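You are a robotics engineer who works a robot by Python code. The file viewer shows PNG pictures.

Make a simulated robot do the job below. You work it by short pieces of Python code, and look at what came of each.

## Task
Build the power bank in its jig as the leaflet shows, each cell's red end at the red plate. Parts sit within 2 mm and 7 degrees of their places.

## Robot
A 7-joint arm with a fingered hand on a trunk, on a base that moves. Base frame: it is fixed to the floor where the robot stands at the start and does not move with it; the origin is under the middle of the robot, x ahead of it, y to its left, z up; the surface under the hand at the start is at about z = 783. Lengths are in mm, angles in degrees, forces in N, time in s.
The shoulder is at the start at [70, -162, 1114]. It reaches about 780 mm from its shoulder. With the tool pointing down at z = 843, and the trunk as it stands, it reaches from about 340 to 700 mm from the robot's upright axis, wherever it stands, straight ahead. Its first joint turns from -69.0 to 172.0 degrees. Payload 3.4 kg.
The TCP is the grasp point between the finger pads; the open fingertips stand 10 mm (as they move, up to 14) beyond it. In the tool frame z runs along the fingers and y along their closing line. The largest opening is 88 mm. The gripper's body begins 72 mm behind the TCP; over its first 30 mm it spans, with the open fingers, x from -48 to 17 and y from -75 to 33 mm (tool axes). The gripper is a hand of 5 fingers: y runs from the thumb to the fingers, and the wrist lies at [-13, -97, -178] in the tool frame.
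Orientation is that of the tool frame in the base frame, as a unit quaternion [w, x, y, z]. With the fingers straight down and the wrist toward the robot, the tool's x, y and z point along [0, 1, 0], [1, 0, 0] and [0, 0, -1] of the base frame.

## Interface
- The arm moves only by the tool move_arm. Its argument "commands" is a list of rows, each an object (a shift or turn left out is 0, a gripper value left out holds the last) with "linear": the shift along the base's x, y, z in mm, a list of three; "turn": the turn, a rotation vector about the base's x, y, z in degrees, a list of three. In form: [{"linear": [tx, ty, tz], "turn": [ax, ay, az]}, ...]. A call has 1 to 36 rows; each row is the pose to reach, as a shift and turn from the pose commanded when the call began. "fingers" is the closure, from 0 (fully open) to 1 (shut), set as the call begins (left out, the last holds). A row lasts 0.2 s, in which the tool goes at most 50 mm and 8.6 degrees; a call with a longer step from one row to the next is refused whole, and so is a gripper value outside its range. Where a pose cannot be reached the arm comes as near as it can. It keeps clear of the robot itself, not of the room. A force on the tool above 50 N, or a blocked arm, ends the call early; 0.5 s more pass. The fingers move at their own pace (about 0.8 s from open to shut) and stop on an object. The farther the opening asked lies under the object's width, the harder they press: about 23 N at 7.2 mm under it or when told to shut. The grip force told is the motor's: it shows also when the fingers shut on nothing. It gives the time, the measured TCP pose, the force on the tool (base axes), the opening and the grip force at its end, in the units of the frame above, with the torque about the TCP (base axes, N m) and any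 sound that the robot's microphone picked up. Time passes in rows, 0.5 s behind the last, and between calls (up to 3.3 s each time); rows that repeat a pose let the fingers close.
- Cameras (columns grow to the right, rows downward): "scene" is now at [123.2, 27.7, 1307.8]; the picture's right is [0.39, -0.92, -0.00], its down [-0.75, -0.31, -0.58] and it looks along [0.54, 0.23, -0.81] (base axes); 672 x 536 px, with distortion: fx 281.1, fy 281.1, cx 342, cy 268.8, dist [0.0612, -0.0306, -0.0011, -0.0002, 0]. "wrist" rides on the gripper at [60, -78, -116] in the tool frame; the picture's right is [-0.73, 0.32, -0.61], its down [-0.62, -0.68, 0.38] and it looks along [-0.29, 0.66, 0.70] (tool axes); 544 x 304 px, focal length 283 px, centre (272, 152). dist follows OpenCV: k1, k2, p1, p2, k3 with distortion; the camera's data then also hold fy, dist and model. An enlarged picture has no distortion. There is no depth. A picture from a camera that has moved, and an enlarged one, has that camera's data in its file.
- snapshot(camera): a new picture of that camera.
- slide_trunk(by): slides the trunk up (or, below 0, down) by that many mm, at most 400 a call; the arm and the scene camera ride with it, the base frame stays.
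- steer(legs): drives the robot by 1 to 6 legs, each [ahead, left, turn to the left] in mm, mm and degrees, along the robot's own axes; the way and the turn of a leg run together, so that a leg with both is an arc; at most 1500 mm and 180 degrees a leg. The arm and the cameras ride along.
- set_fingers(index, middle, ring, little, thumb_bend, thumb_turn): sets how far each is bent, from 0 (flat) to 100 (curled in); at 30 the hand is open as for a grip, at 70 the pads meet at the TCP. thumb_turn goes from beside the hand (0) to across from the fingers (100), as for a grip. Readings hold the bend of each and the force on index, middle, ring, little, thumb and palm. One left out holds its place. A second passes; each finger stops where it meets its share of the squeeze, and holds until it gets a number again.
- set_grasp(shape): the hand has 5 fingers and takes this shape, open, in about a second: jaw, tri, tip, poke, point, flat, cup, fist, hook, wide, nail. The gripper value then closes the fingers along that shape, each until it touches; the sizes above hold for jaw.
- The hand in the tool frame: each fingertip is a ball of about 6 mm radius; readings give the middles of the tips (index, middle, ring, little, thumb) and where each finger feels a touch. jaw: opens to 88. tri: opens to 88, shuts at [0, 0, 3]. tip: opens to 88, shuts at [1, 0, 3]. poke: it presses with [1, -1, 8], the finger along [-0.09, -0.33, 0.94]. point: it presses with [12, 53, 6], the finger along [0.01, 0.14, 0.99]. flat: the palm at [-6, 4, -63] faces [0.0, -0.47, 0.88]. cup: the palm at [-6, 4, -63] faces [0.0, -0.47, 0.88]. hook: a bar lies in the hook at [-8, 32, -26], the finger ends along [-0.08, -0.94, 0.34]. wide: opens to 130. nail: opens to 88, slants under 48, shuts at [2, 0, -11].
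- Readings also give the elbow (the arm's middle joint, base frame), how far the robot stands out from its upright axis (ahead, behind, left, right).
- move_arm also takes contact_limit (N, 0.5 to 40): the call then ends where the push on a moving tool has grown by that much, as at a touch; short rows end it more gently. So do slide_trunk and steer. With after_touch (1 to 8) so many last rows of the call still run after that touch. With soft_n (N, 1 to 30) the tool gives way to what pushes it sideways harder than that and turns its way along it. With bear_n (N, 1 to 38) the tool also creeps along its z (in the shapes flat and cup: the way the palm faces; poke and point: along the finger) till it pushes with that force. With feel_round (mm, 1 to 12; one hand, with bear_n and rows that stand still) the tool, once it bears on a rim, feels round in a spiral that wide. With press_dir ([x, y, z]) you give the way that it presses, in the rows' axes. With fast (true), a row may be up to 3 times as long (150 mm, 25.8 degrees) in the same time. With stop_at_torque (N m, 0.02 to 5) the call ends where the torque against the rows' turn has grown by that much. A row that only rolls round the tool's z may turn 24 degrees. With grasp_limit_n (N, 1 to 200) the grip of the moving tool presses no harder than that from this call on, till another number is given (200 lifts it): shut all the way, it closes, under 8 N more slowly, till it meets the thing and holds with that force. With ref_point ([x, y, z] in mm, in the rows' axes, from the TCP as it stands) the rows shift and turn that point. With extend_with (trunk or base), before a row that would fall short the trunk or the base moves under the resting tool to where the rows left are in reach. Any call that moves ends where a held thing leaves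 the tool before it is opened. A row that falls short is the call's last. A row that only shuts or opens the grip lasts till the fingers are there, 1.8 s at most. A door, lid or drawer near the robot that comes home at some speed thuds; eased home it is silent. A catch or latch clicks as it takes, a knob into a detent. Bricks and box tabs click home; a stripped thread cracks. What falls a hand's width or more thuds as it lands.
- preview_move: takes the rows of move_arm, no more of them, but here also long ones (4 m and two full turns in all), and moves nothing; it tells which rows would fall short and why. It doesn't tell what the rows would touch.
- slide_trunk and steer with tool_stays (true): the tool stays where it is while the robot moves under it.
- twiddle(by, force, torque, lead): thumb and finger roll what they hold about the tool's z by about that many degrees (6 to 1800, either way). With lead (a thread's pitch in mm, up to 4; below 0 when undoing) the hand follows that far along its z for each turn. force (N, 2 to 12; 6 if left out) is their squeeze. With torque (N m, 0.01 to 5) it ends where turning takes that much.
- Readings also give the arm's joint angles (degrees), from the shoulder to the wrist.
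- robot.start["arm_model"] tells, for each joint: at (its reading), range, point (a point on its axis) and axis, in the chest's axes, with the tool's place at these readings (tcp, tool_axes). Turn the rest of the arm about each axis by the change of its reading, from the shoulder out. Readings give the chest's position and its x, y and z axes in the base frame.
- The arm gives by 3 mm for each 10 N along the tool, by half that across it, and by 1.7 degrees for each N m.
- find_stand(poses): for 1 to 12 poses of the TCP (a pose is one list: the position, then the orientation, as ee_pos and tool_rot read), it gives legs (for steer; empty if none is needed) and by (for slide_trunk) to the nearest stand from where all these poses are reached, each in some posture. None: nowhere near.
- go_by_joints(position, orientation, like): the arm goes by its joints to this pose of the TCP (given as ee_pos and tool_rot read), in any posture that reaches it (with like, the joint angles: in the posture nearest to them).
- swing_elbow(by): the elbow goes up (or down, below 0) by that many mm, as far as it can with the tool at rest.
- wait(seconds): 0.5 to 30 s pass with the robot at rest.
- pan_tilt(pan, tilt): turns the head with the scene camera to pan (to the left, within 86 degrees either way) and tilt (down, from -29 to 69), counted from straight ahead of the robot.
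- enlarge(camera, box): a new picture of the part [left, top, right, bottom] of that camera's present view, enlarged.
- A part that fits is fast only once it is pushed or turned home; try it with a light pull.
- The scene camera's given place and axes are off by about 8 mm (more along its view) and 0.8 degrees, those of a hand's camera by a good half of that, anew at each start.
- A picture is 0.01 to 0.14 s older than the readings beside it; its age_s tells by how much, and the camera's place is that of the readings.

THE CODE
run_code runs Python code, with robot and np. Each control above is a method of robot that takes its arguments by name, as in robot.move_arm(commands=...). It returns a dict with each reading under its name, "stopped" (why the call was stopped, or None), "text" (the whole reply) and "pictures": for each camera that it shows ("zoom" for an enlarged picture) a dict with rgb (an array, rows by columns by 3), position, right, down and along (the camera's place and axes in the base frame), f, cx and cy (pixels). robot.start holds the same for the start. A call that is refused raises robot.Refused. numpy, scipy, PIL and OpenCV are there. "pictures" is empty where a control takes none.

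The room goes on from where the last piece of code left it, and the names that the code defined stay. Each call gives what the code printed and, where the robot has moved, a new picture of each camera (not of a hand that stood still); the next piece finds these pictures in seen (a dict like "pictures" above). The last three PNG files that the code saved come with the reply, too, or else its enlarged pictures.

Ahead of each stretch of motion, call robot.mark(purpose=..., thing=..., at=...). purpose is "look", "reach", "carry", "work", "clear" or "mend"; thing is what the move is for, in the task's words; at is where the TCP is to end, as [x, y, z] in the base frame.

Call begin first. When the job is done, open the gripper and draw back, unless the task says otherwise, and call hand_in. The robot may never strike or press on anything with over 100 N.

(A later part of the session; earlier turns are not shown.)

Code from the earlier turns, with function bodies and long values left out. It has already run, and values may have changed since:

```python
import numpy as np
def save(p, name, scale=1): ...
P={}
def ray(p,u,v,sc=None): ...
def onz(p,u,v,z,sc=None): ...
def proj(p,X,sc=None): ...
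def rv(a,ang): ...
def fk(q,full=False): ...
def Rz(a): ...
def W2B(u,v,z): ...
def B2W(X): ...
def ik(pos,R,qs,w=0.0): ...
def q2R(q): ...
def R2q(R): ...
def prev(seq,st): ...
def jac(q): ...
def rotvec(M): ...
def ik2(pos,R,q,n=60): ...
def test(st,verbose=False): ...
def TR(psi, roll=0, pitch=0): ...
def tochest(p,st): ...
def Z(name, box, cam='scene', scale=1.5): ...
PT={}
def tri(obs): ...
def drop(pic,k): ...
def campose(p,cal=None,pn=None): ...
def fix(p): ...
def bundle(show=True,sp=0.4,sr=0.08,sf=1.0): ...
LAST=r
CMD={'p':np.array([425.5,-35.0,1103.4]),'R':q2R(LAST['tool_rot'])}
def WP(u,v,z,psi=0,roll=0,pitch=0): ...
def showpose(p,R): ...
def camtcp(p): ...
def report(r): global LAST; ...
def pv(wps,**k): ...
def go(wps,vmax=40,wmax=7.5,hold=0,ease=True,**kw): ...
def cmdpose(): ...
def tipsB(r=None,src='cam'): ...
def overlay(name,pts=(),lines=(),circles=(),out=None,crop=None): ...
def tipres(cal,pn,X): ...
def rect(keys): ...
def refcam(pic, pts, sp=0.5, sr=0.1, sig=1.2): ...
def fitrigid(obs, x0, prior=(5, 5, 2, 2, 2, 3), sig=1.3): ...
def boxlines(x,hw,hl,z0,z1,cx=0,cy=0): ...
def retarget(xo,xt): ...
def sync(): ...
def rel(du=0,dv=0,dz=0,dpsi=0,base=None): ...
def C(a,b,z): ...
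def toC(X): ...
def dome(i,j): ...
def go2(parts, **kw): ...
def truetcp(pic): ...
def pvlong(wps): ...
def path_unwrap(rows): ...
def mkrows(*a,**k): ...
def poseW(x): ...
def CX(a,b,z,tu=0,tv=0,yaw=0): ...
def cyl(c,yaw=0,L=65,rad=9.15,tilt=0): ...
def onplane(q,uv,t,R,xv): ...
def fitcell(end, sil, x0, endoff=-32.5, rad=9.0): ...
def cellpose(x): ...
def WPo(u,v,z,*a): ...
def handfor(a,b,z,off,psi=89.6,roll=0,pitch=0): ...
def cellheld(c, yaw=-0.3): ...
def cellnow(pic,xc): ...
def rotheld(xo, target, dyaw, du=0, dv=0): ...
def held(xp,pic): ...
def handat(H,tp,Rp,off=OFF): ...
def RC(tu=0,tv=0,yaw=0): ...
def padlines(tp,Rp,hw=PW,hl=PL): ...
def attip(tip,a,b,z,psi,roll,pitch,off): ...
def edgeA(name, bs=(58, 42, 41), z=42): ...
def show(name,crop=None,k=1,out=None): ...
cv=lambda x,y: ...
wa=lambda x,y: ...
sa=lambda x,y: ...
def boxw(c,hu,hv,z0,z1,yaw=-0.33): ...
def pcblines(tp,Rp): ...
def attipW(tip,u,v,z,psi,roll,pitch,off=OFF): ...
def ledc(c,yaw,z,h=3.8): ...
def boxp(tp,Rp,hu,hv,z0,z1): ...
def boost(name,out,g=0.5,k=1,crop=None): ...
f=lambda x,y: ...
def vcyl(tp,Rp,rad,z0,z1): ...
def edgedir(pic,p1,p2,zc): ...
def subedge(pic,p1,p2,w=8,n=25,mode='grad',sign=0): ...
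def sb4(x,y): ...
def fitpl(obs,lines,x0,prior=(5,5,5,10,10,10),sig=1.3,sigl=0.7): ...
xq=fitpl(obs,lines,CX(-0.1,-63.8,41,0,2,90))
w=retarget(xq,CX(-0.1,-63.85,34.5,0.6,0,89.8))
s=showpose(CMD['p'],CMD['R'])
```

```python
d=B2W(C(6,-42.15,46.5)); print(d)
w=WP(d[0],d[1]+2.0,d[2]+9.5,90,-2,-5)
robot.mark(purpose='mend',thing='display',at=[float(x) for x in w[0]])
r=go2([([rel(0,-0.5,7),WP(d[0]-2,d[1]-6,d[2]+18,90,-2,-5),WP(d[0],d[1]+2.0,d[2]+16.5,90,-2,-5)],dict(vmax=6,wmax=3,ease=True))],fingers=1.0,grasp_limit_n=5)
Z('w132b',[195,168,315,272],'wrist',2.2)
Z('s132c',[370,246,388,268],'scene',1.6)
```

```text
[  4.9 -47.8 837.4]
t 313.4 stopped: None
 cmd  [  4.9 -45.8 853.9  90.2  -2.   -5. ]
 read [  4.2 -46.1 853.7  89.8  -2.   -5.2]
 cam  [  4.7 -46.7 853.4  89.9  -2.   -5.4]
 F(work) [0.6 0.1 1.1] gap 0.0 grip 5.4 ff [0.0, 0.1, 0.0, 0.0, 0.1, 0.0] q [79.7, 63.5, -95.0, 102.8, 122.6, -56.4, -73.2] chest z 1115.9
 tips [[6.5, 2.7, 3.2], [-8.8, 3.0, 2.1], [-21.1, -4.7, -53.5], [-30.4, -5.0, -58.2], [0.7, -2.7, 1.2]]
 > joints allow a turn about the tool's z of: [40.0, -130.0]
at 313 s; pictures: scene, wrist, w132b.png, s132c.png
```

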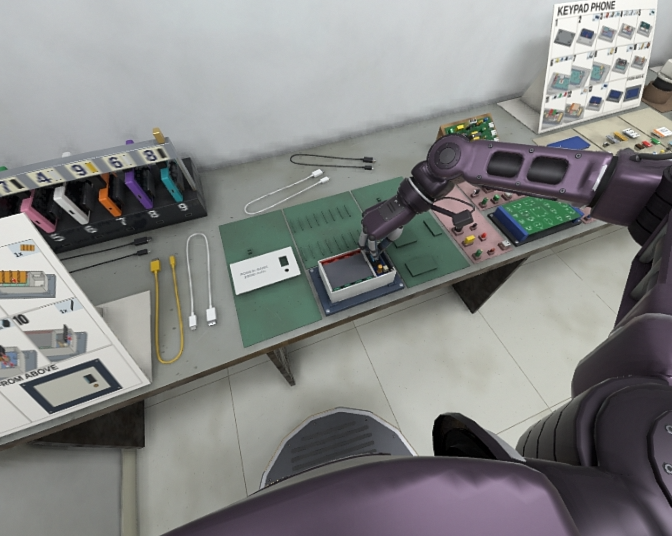

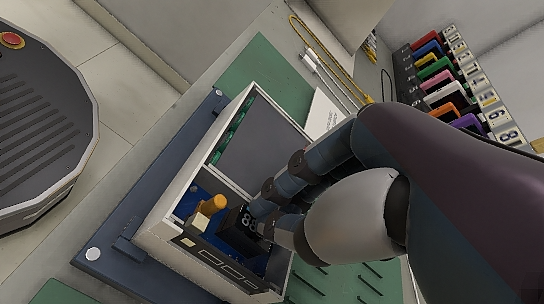

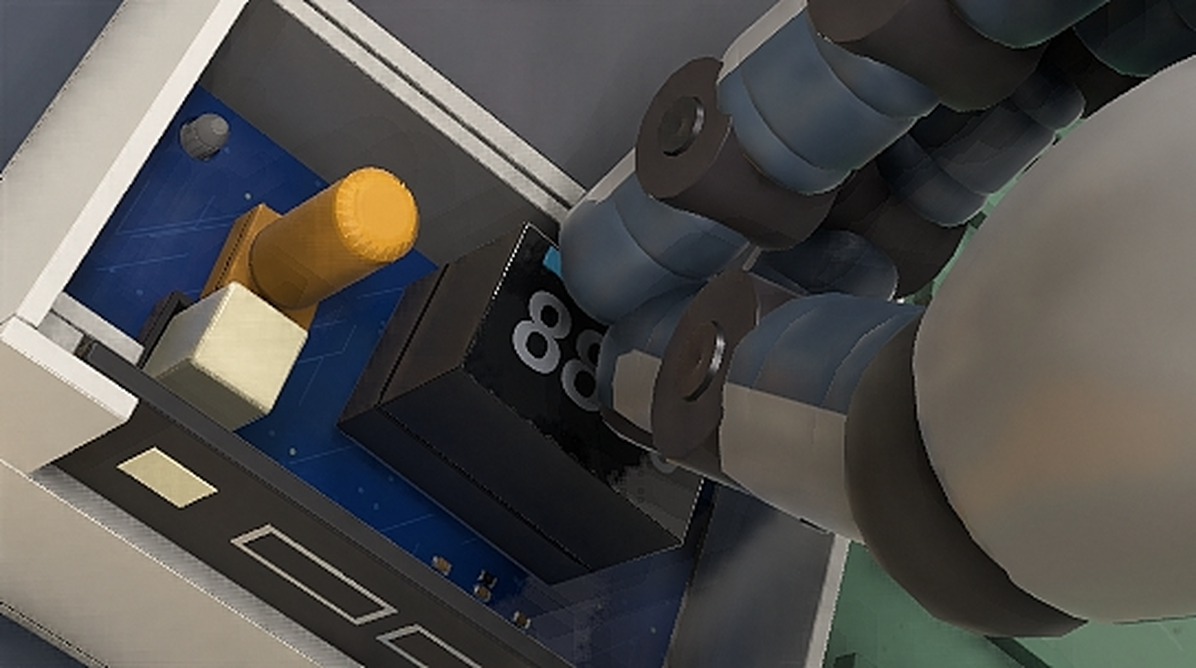

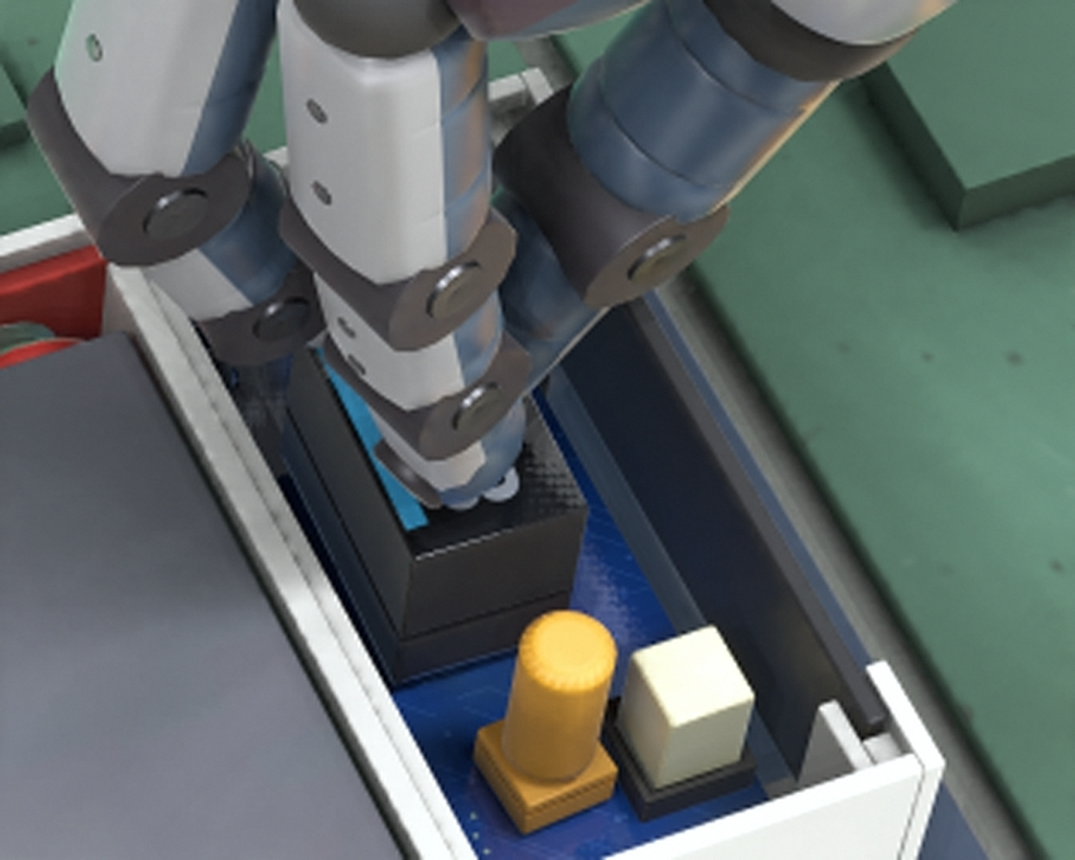

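```python
r=go2([([rel(0.8,-1.5,-3.5),rel(0.8,-1.5,-9)],dict(vmax=1.2,wmax=3,ease=False,hold=1))],contact_limit=7)
Z('w133b',[195,168,315,272],'wrist',2.2)
Z('s133c',[370,246,388,268],'scene',1.6)
```

```text
t 315.8 stopped: stopped in row 9: the force on the tool changed by as much as was asked; the commanded pose now lies on the row's line, as far along as the tool got
 cmd  [  5.7 -47.3 844.9  90.2  -2.   -5. ]
 read [  5.9 -47.5 848.5  89.8  -1.9  -5.1]
 cam  [  5.6 -48.  847.6  89.9  -2.   -5.5]
 F(work) [-0.   0.4  1.5] gap 0.0 grip 5.4 ff [0.0, 0.0, 0.0, 0.0, 0.0, 0.0] q [78.8, 63.2, -94.7, 101.8, 122.6, -56.3, -74.1] chest z 1115.8
 tips [[8.1, 3.2, 2.4], [-8.8, 3.0, 2.1], [-21.2, -5.0, -53.8], [-30.4, -5.0, -58.2], [0.7, -2.7, 1.2]]
 > joints allow a turn about the tool's z of: [40.0, -130.0]
 > heard: snap
 > stopped in row 9: the force on the tool changed by as much as was asked; the commanded pose now lies on the row's line, as far along as the tool got
sync [  5.7 -47.3 844.9] -> [  6.1 -47.4 847.6]
at 316 s; pictures: scene, wrist, w133b.png, s133c.png
```

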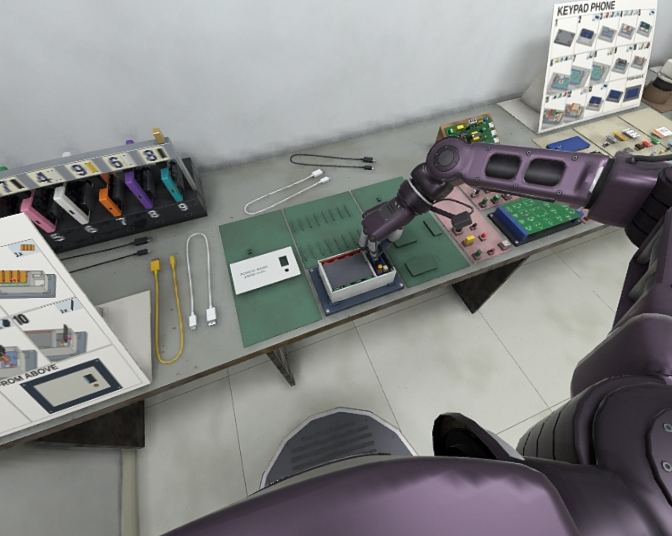

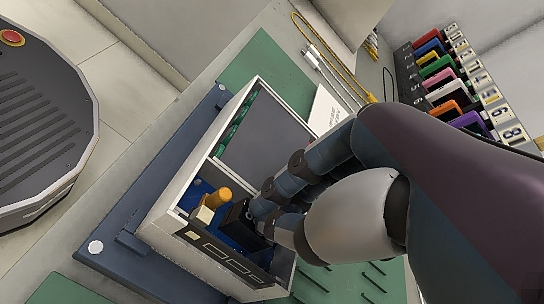

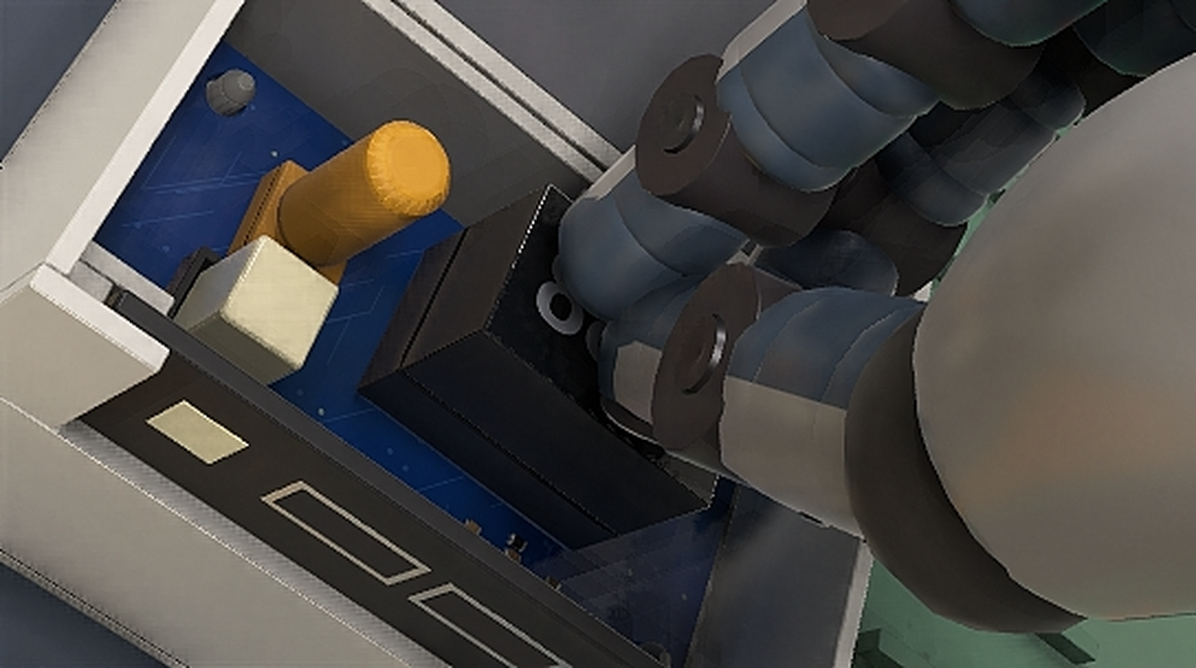

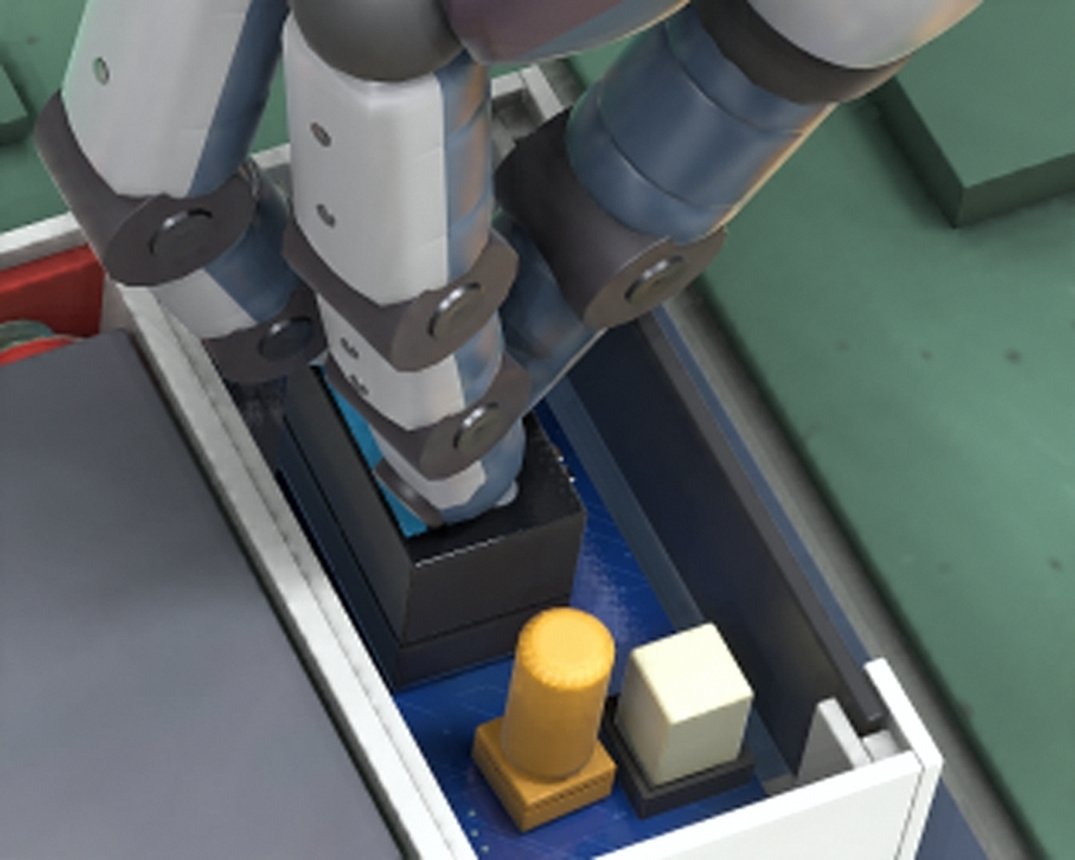

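```python
print(toC(truetcp('w133b')[0]))
d=B2W(C(0,-64.4,44)); print(d)
w=WP(d[0],d[1]+1.2,d[2]+11.5,90,-2,-5)
robot.mark(purpose='work',thing='port plate',at=[float(x) for x in WP(d[0],d[1]+1.2,d[2]+7,90,-2,-5)[0]])
r=go2([([rel(0,-0.5,4),WP(d[0]+2,d[1]+6,d[2]+17,90,-2,-5),w],dict(vmax=6,wmax=3,ease=True))])
r=go2([([rel(0,0,-7)],dict(vmax=1.2,wmax=3,ease=False,hold=1))],contact_limit=7)
Z('w134b',[195,168,315,272],'wrist',2.2)
Z('s134c',[376,246,394,268],'scene',1.6)
```

```text
[  6.7 -42.4  56.7]
[ -1.2 -70.  834.9]
t 317.5 stopped: None
 cmd  [ -1.2 -68.8 846.4  90.2  -2.   -5. ]
 read [ -0.6 -69.5 845.4  89.8  -2.   -5.3]
 cam  [ -1.7 -70.5 845.2  89.9  -1.9  -5.4]
 F(work) [0.2 0.  0. ] gap 0.0 grip 5.3 ff [0.1, 0.0, 0.0, 0.0, 0.1, 0.0] q [77.6, 66.0, -93.8, 100.9, 123.9, -58.4, -77.8] chest z 1115.9
 tips [[8.1, 3.2, 2.4], [-8.8, 3.0, 2.1], [-21.2, -5.0, -53.8], [-30.4, -5.0, -58.2], [0.7, -2.7, 1.2]]
 > joints allow a turn about the tool's z of: [40.0, -120.0]
t 319.4 stopped: stopped in row 7: the force on the tool changed by as much as was asked; the commanded pose now lies on the row's line, as far along as the tool got
 cmd  [ -1.2 -68.8 839.4  90.2  -2.   -5. ]
 read [ -0.7 -67.6 843.4  89.8  -1.9  -5.2]
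 cam  [ -0.6 -69.9 842.7  89.9  -1.9  -5.5]
 F(work) [-0.7 -0.3  3.7] gap 0.0 grip 5.1 ff [0.0, 0.1, 0.0, 0.0, 0.0, 0.0] q [77.1, 65.6, -93.6, 100.5, 123.8, -58.2, -77.9] chest z 1115.8
 tips [[6.7, 2.2, 3.7], [-8.8, 3.0, 2.1], [-21.2, -5.0, -53.8], [-30.4, -5.0, -58.2], [0.7, -2.7, 1.2]]
 > joints allow a turn about the tool's z of: [40.0, -130.0]
 > stopped in row 7: the force on the tool changed by as much as was asked; the commanded pose now lies on the row's line, as far along as the tool got
sync [ -1.2 -68.8 839.4] -> [ -0.6 -68.8 842.6]
at 319 s; pictures: scene, wrist, w134b.png, s134c.png
```

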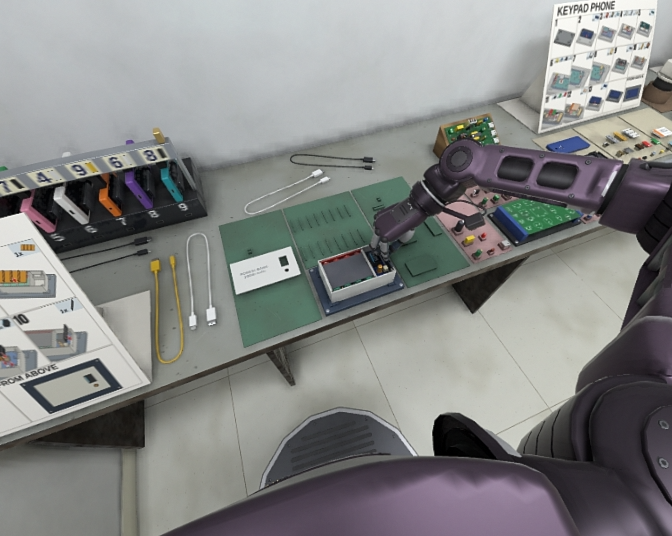

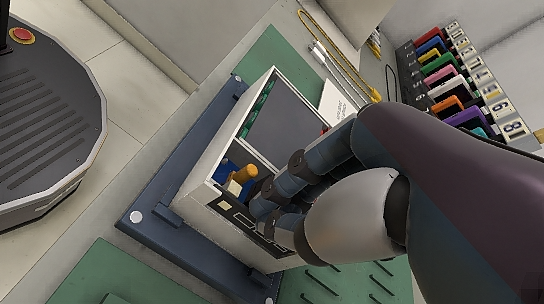

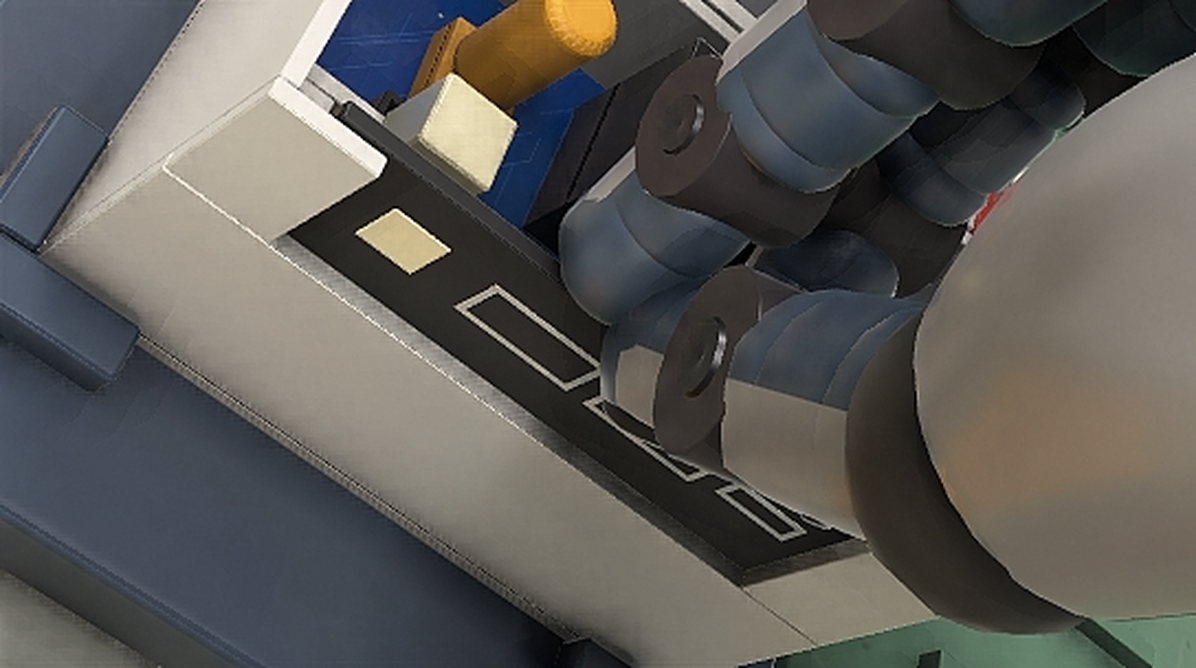

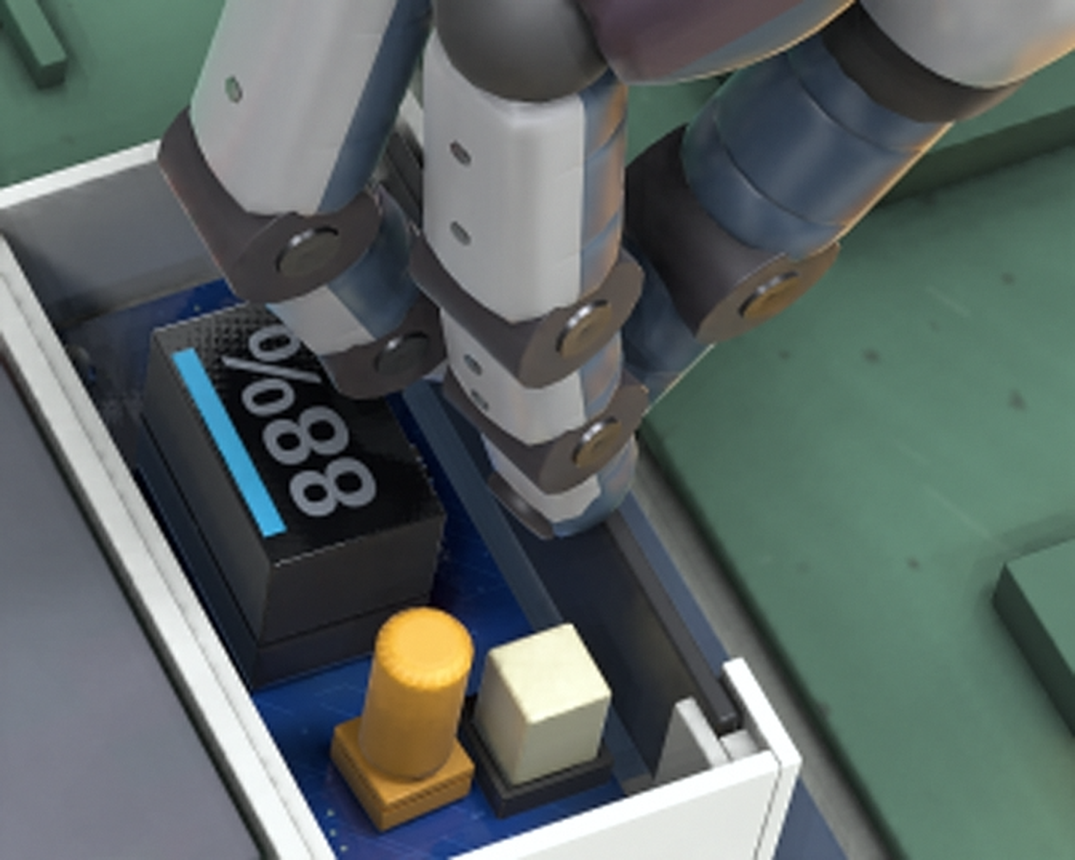

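```python
Z('w134c',[200,170,260,212],'wrist',2.2); boost('w134c','o1',0.7,1,None)
boost('s134c','o2',0.55,4,(580,620,820,830))
for n in ['w134c','s134c']:
    print(n,{k:proj(fix(P[n]),PT[k]).round(0).tolist() for k in ['CNRo','wNRf','wNRb','wNRo_b','_soNL','_soNR']})
```

```text
w134c {'CNRo': [183.0, 181.0], 'wNRf': [457.0, 390.0], 'wNRb': [177.0, 550.0], 'wNRo_b': [-77.0, 369.0], '_soNL': [491.0, 170.0], '_soNR': [379.0, 383.0]}
s134c {'CNRo': [803.0, 753.0], 'wNRf': [742.0, 649.0], 'wNRb': [716.0, 759.0], 'wNRo_b': [774.0, 857.0], '_soNL': [507.0, 787.0], '_soNR': [617.0, 749.0]}
at 319 s; pictures: w134c.png, o1.png, o2.png
```

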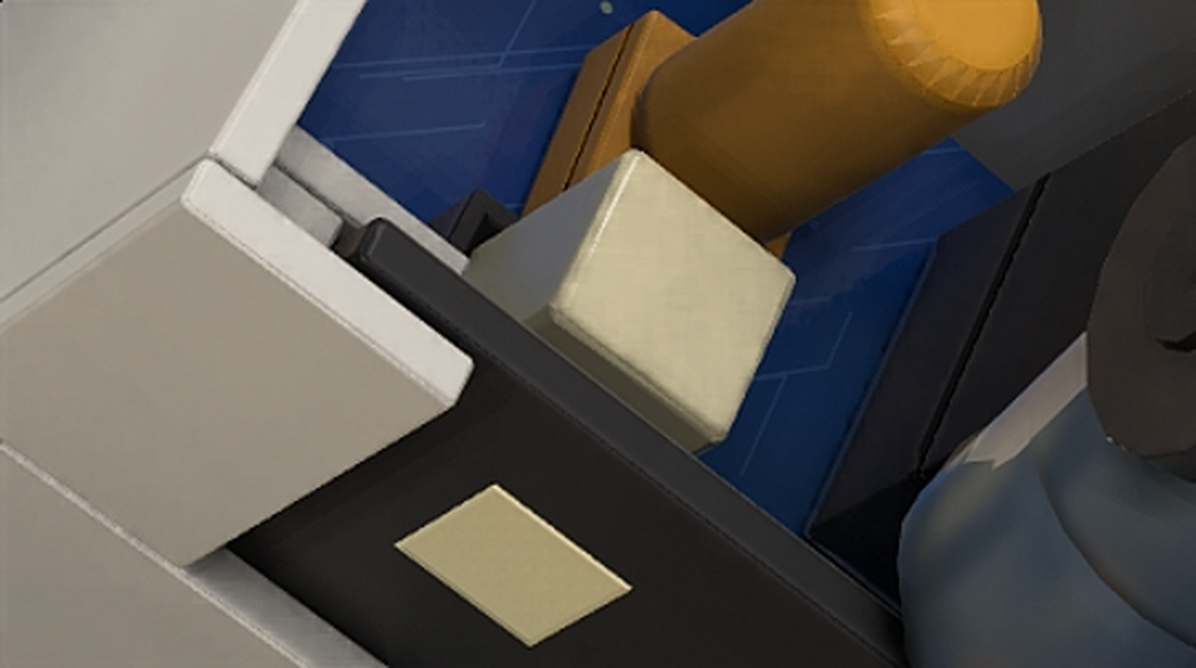

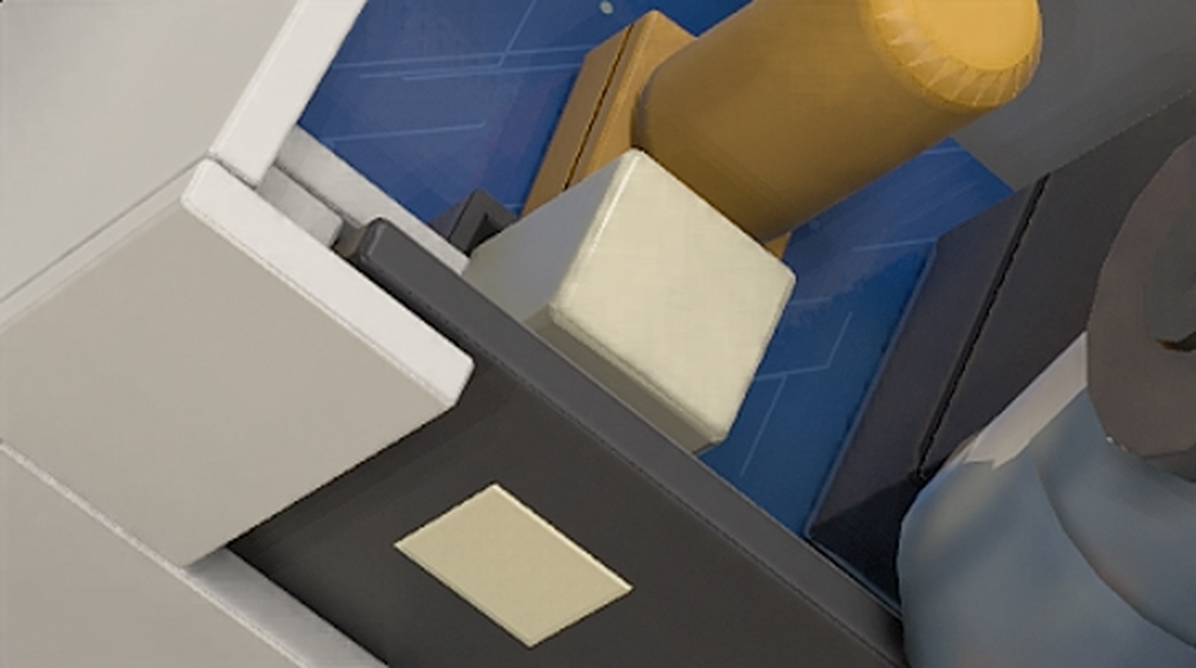

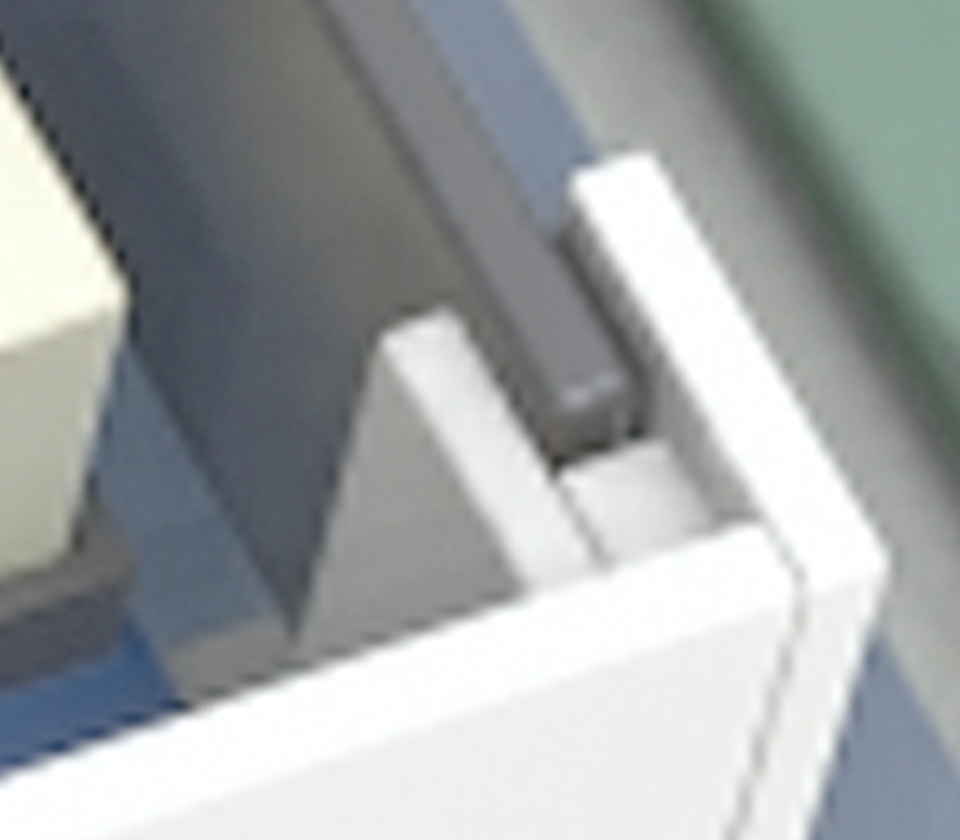

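```python
refcam('w134c',{'CNRo':(180,202),'wNRf':(455,406),'wNRb':(186,568),'_soNL':(481,190)},sp=0.8,sig=1.5)
def sc4(x,y): return (580+(x+0.5)/4-0.5,620+(y+0.5)/4-0.5)
refcam('s134c',{'CNRo':sc4(888,562),'wNRf':sc4(648,150),'_soNL':(502,799),'_soNR':(612,762)},sp=0.8)
wd,sb=fix(P['w134c']),fix(P['s134c'])
with np.printoptions(precision=2):
    for n,a,b in [('plate top in',(380,215),sc4(552,408)),('plate top out',(362,253),sc4(632,385)),('stop',(344,218),sc4(556,472)),('stub in',(474,362),sc4(570,176))]:
        X=tri([(wd,a),(sb,b)]); print(n,toC(X),proj(wd,X)-a,proj(sb,X)-b)
    # plate's lower inner edge: ray against the plane b=-62.9
    for uv in [sc4(130,340),sc4(285,620)]:
        o,dd=ray(sb,*uv); o=toC(o); e=toC(ray(sb,*uv)[0]+dd*100)-o; k=(-62.85-o[1])/e[1]; print('lower edge',o+k*e)
    print('ledge edge at z25.3',[toC(onz(sb,*sc4(*uv),C(0,0,25.3)[2])) for uv in [(165,655),(285,620)]])
```

```text
refcam ('wrist', 180) [-0.93 -0.74  1.66  0.21  0.11 -0.15] before [  3.3 -20.5   1.5 -15.5  -8.5 -17.6  10.3 -19.7] after [ 3.1  0.9 -1.4  1.6 -7.4 -1.6  6.  -1.3]
refcam ('scene', 180) [ 0.42 -0.33 -0.72 -0.05 -0.07 -0.07] before [  1.   -7.5   0.3  -8.    5.2 -12.4   4.9 -12.7] after [-1.6  2.5 -2.5  1.9  2.2 -2.   2.  -2.5]
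plate top in [-33.02 -62.65  44.23] [4.69 1.3 ] [0.94 1.64]
plate top out [-33.08 -64.39  44.35] [1.88 0.52] [0.37 0.65]
stop [-33.67 -62.61  42.85] [2.9  0.79] [0.59 1.01]
stub in [-28.18 -65.39  44.72] [1.81 0.51] [0.34 0.64]
lower edge [-18.5  -62.85  26.17]
lower edge [-25.97 -62.85  25.91]
ledge edge at z25.3 [array([-25.51, -60.32,  25.3 ]), array([-25.65, -63.1 ,  25.3 ])]
at 319 s; pictures: none, as the robot has not moved
```

```python
Z('s134l',[222,238,308,302],'scene',1.9)
overlay('w72a',out='o1'); overlay('w109a',out='o2'); overlay('s134l',out='o3')
```

```text
at 319 s; pictures: o1.png, o2.png, o3.png
```

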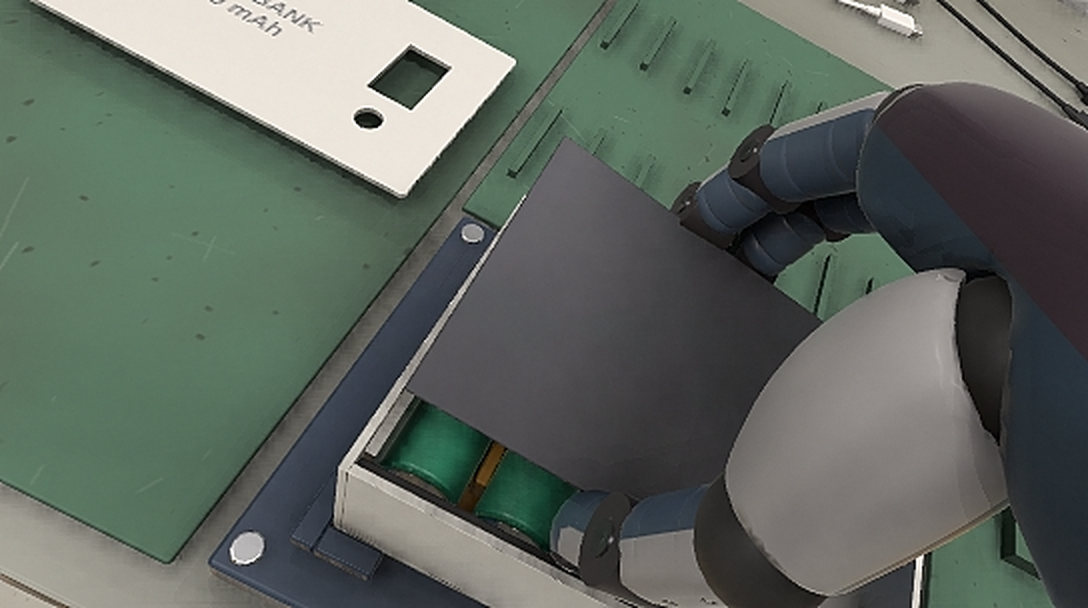

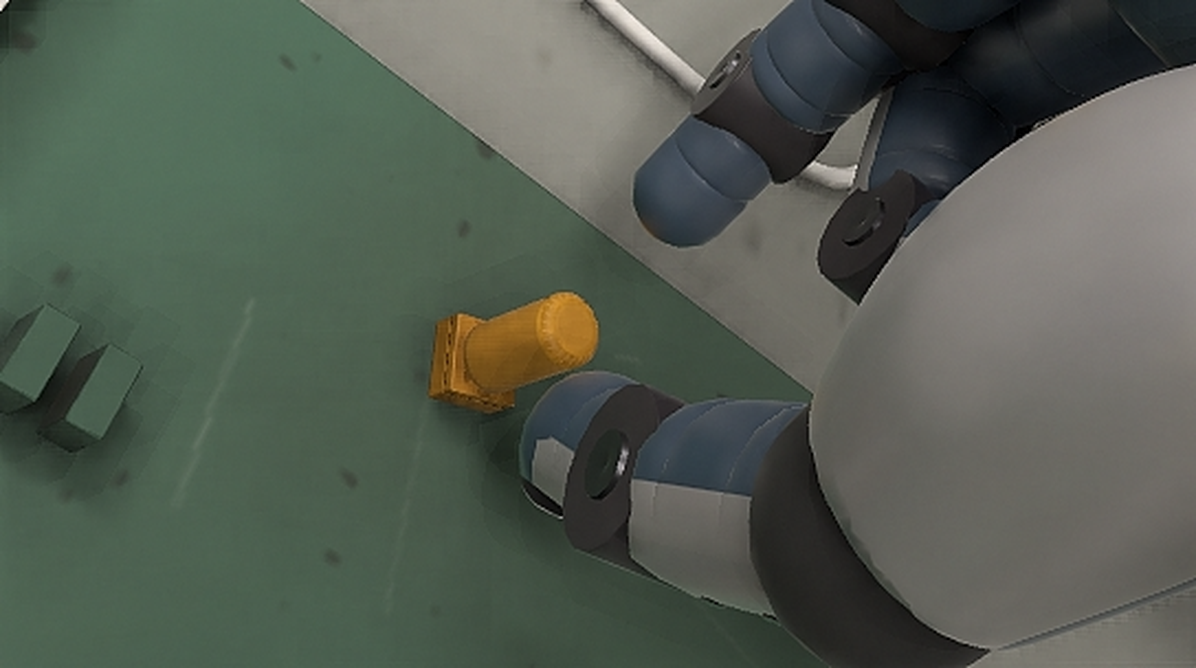

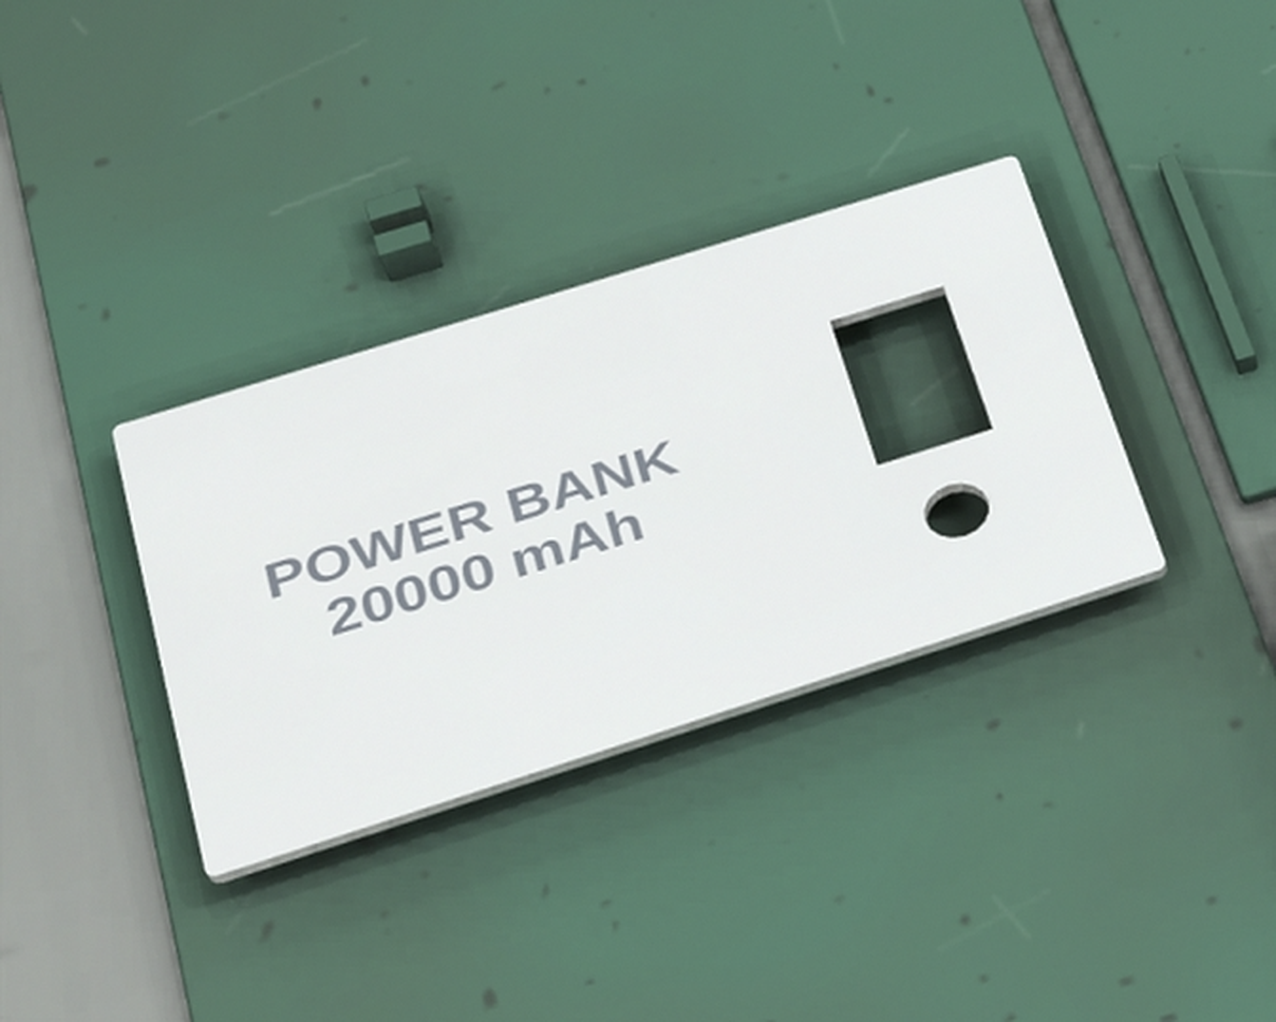

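```python
Z('w134l',[295,82,355,125],'wrist',2.2); boost('w134l','o1',0.6,1,None)
Z('s134m',[228,278,254,298],'scene',1.6); boost('s134m','o2',0.5,1,None)
Z('s134n',[278,252,304,278],'scene',1.6); boost('s134n','o3',0.5,1,None)
```

```text
at 319 s; pictures: o2.png, s134n.png, o3.png
```

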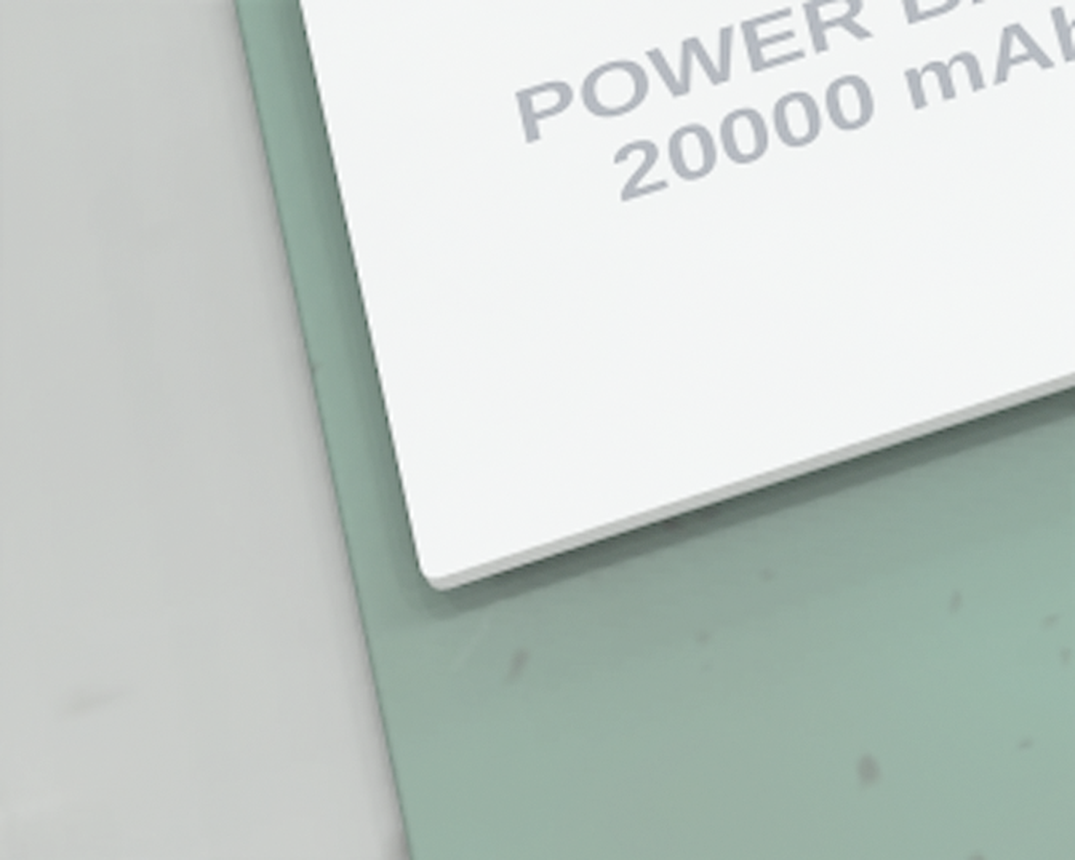

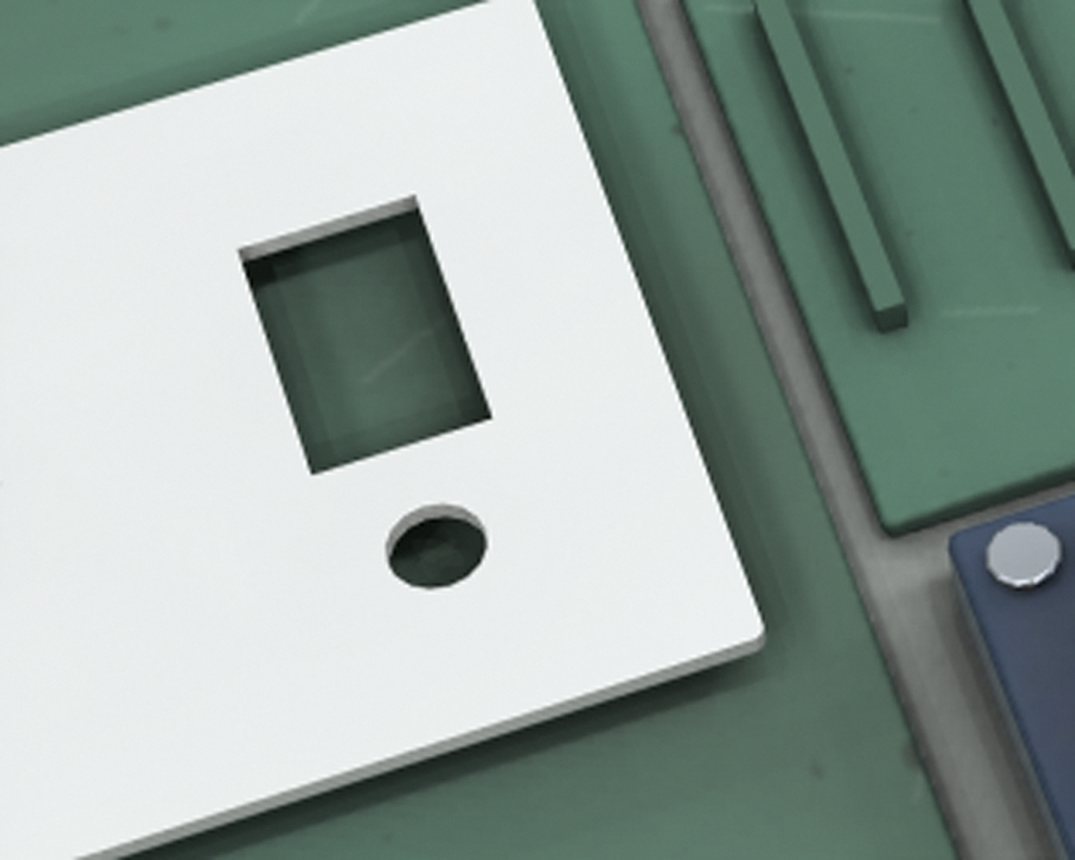

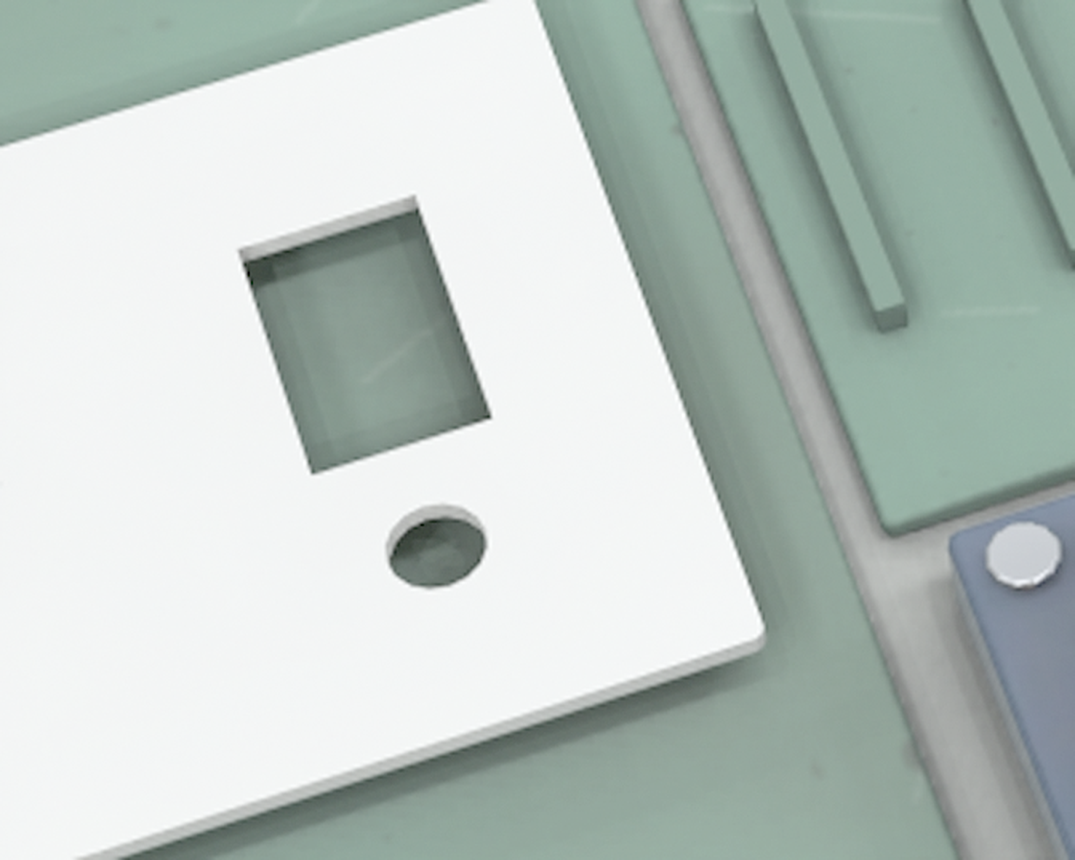

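```python
boost('w134l','o1',0.6,1,None)
def corner(pic,l1,l2):
    a,b=subedge(pic,*l1,w=6); c,d=subedge(pic,*l2,w=6)
    t=np.linalg.solve(np.array([b-a,c-d]).T,c-a); return a+t[0]*(b-a)
eL=((117,455),(200,850)); eF=((140,421),(995,160)); eR=((1026,180),(1158,548)); eN=((240,868),(1145,576))
pts={'FL':corner('s134l',eL,eF),'FR':corner('s134l',eF,eR)}
print(pts)
q=fix(P['s134l'])
for z in (791.3,792.3,793.3):
    print(z,{k:B2W(onz(q,*v,z))[:2].round(1).tolist() for k,v in list(pts.items())+[('NL',(207,880)),('NR',(1167,570)),('wFL',(831,321)),('wFR',(945,287)),('wNR',(993,428)),('wNL',(878,465)),('hole',(957,511))]})
q2=fix(P['w72a'])
for n,a,b in [('FR',(517,59),pts['FR']),('NR',(402,194),(1167,570)),('hole',(368,118),(957,511)),('wNR',(414,109),(993,428))]:
    print(n,B2W(tri([(q2,a),(q,b)])))
```

```text
{'FL': array([110.6, 426.5]), 'FR': array([1016.1,  153.7])}
791.3 {'FL': [130.1, 231.4], 'FR': [129.4, 97.1], 'NL': [51.4, 231.9], 'NR': [50.6, 97.9], 'wFL': [109.8, 130.7], 'wFR': [109.6, 113.6], 'wNR': [82.9, 113.9], 'wNL': [82.8, 130.9], 'hole': [71.1, 122.6]}
792.3 {'FL': [129.3, 231.2], 'FR': [128.6, 97.1], 'NL': [50.8, 231.7], 'NR': [49.9, 98.0], 'wFL': [109.1, 130.7], 'wFR': [108.8, 113.6], 'wNR': [82.2, 114.0], 'wNL': [82.1, 130.9], 'hole': [70.4, 122.6]}
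793.3 {'FL': [128.5, 231.0], 'FR': [127.8, 97.2], 'NL': [50.1, 231.5], 'NR': [49.3, 98.0], 'wFL': [108.3, 130.7], 'wFR': [108.0, 113.7], 'wNR': [81.4, 114.0], 'wNL': [81.4, 130.9], 'hole': [69.7, 122.6]}
FR [125.8  97.5 795.5]
NR [ 48.6  98.1 794.7]
hole [ 69.  122.6 794.2]
wNR [ 81.7 113.9 793.4]
at 319 s; pictures: o1.png
```

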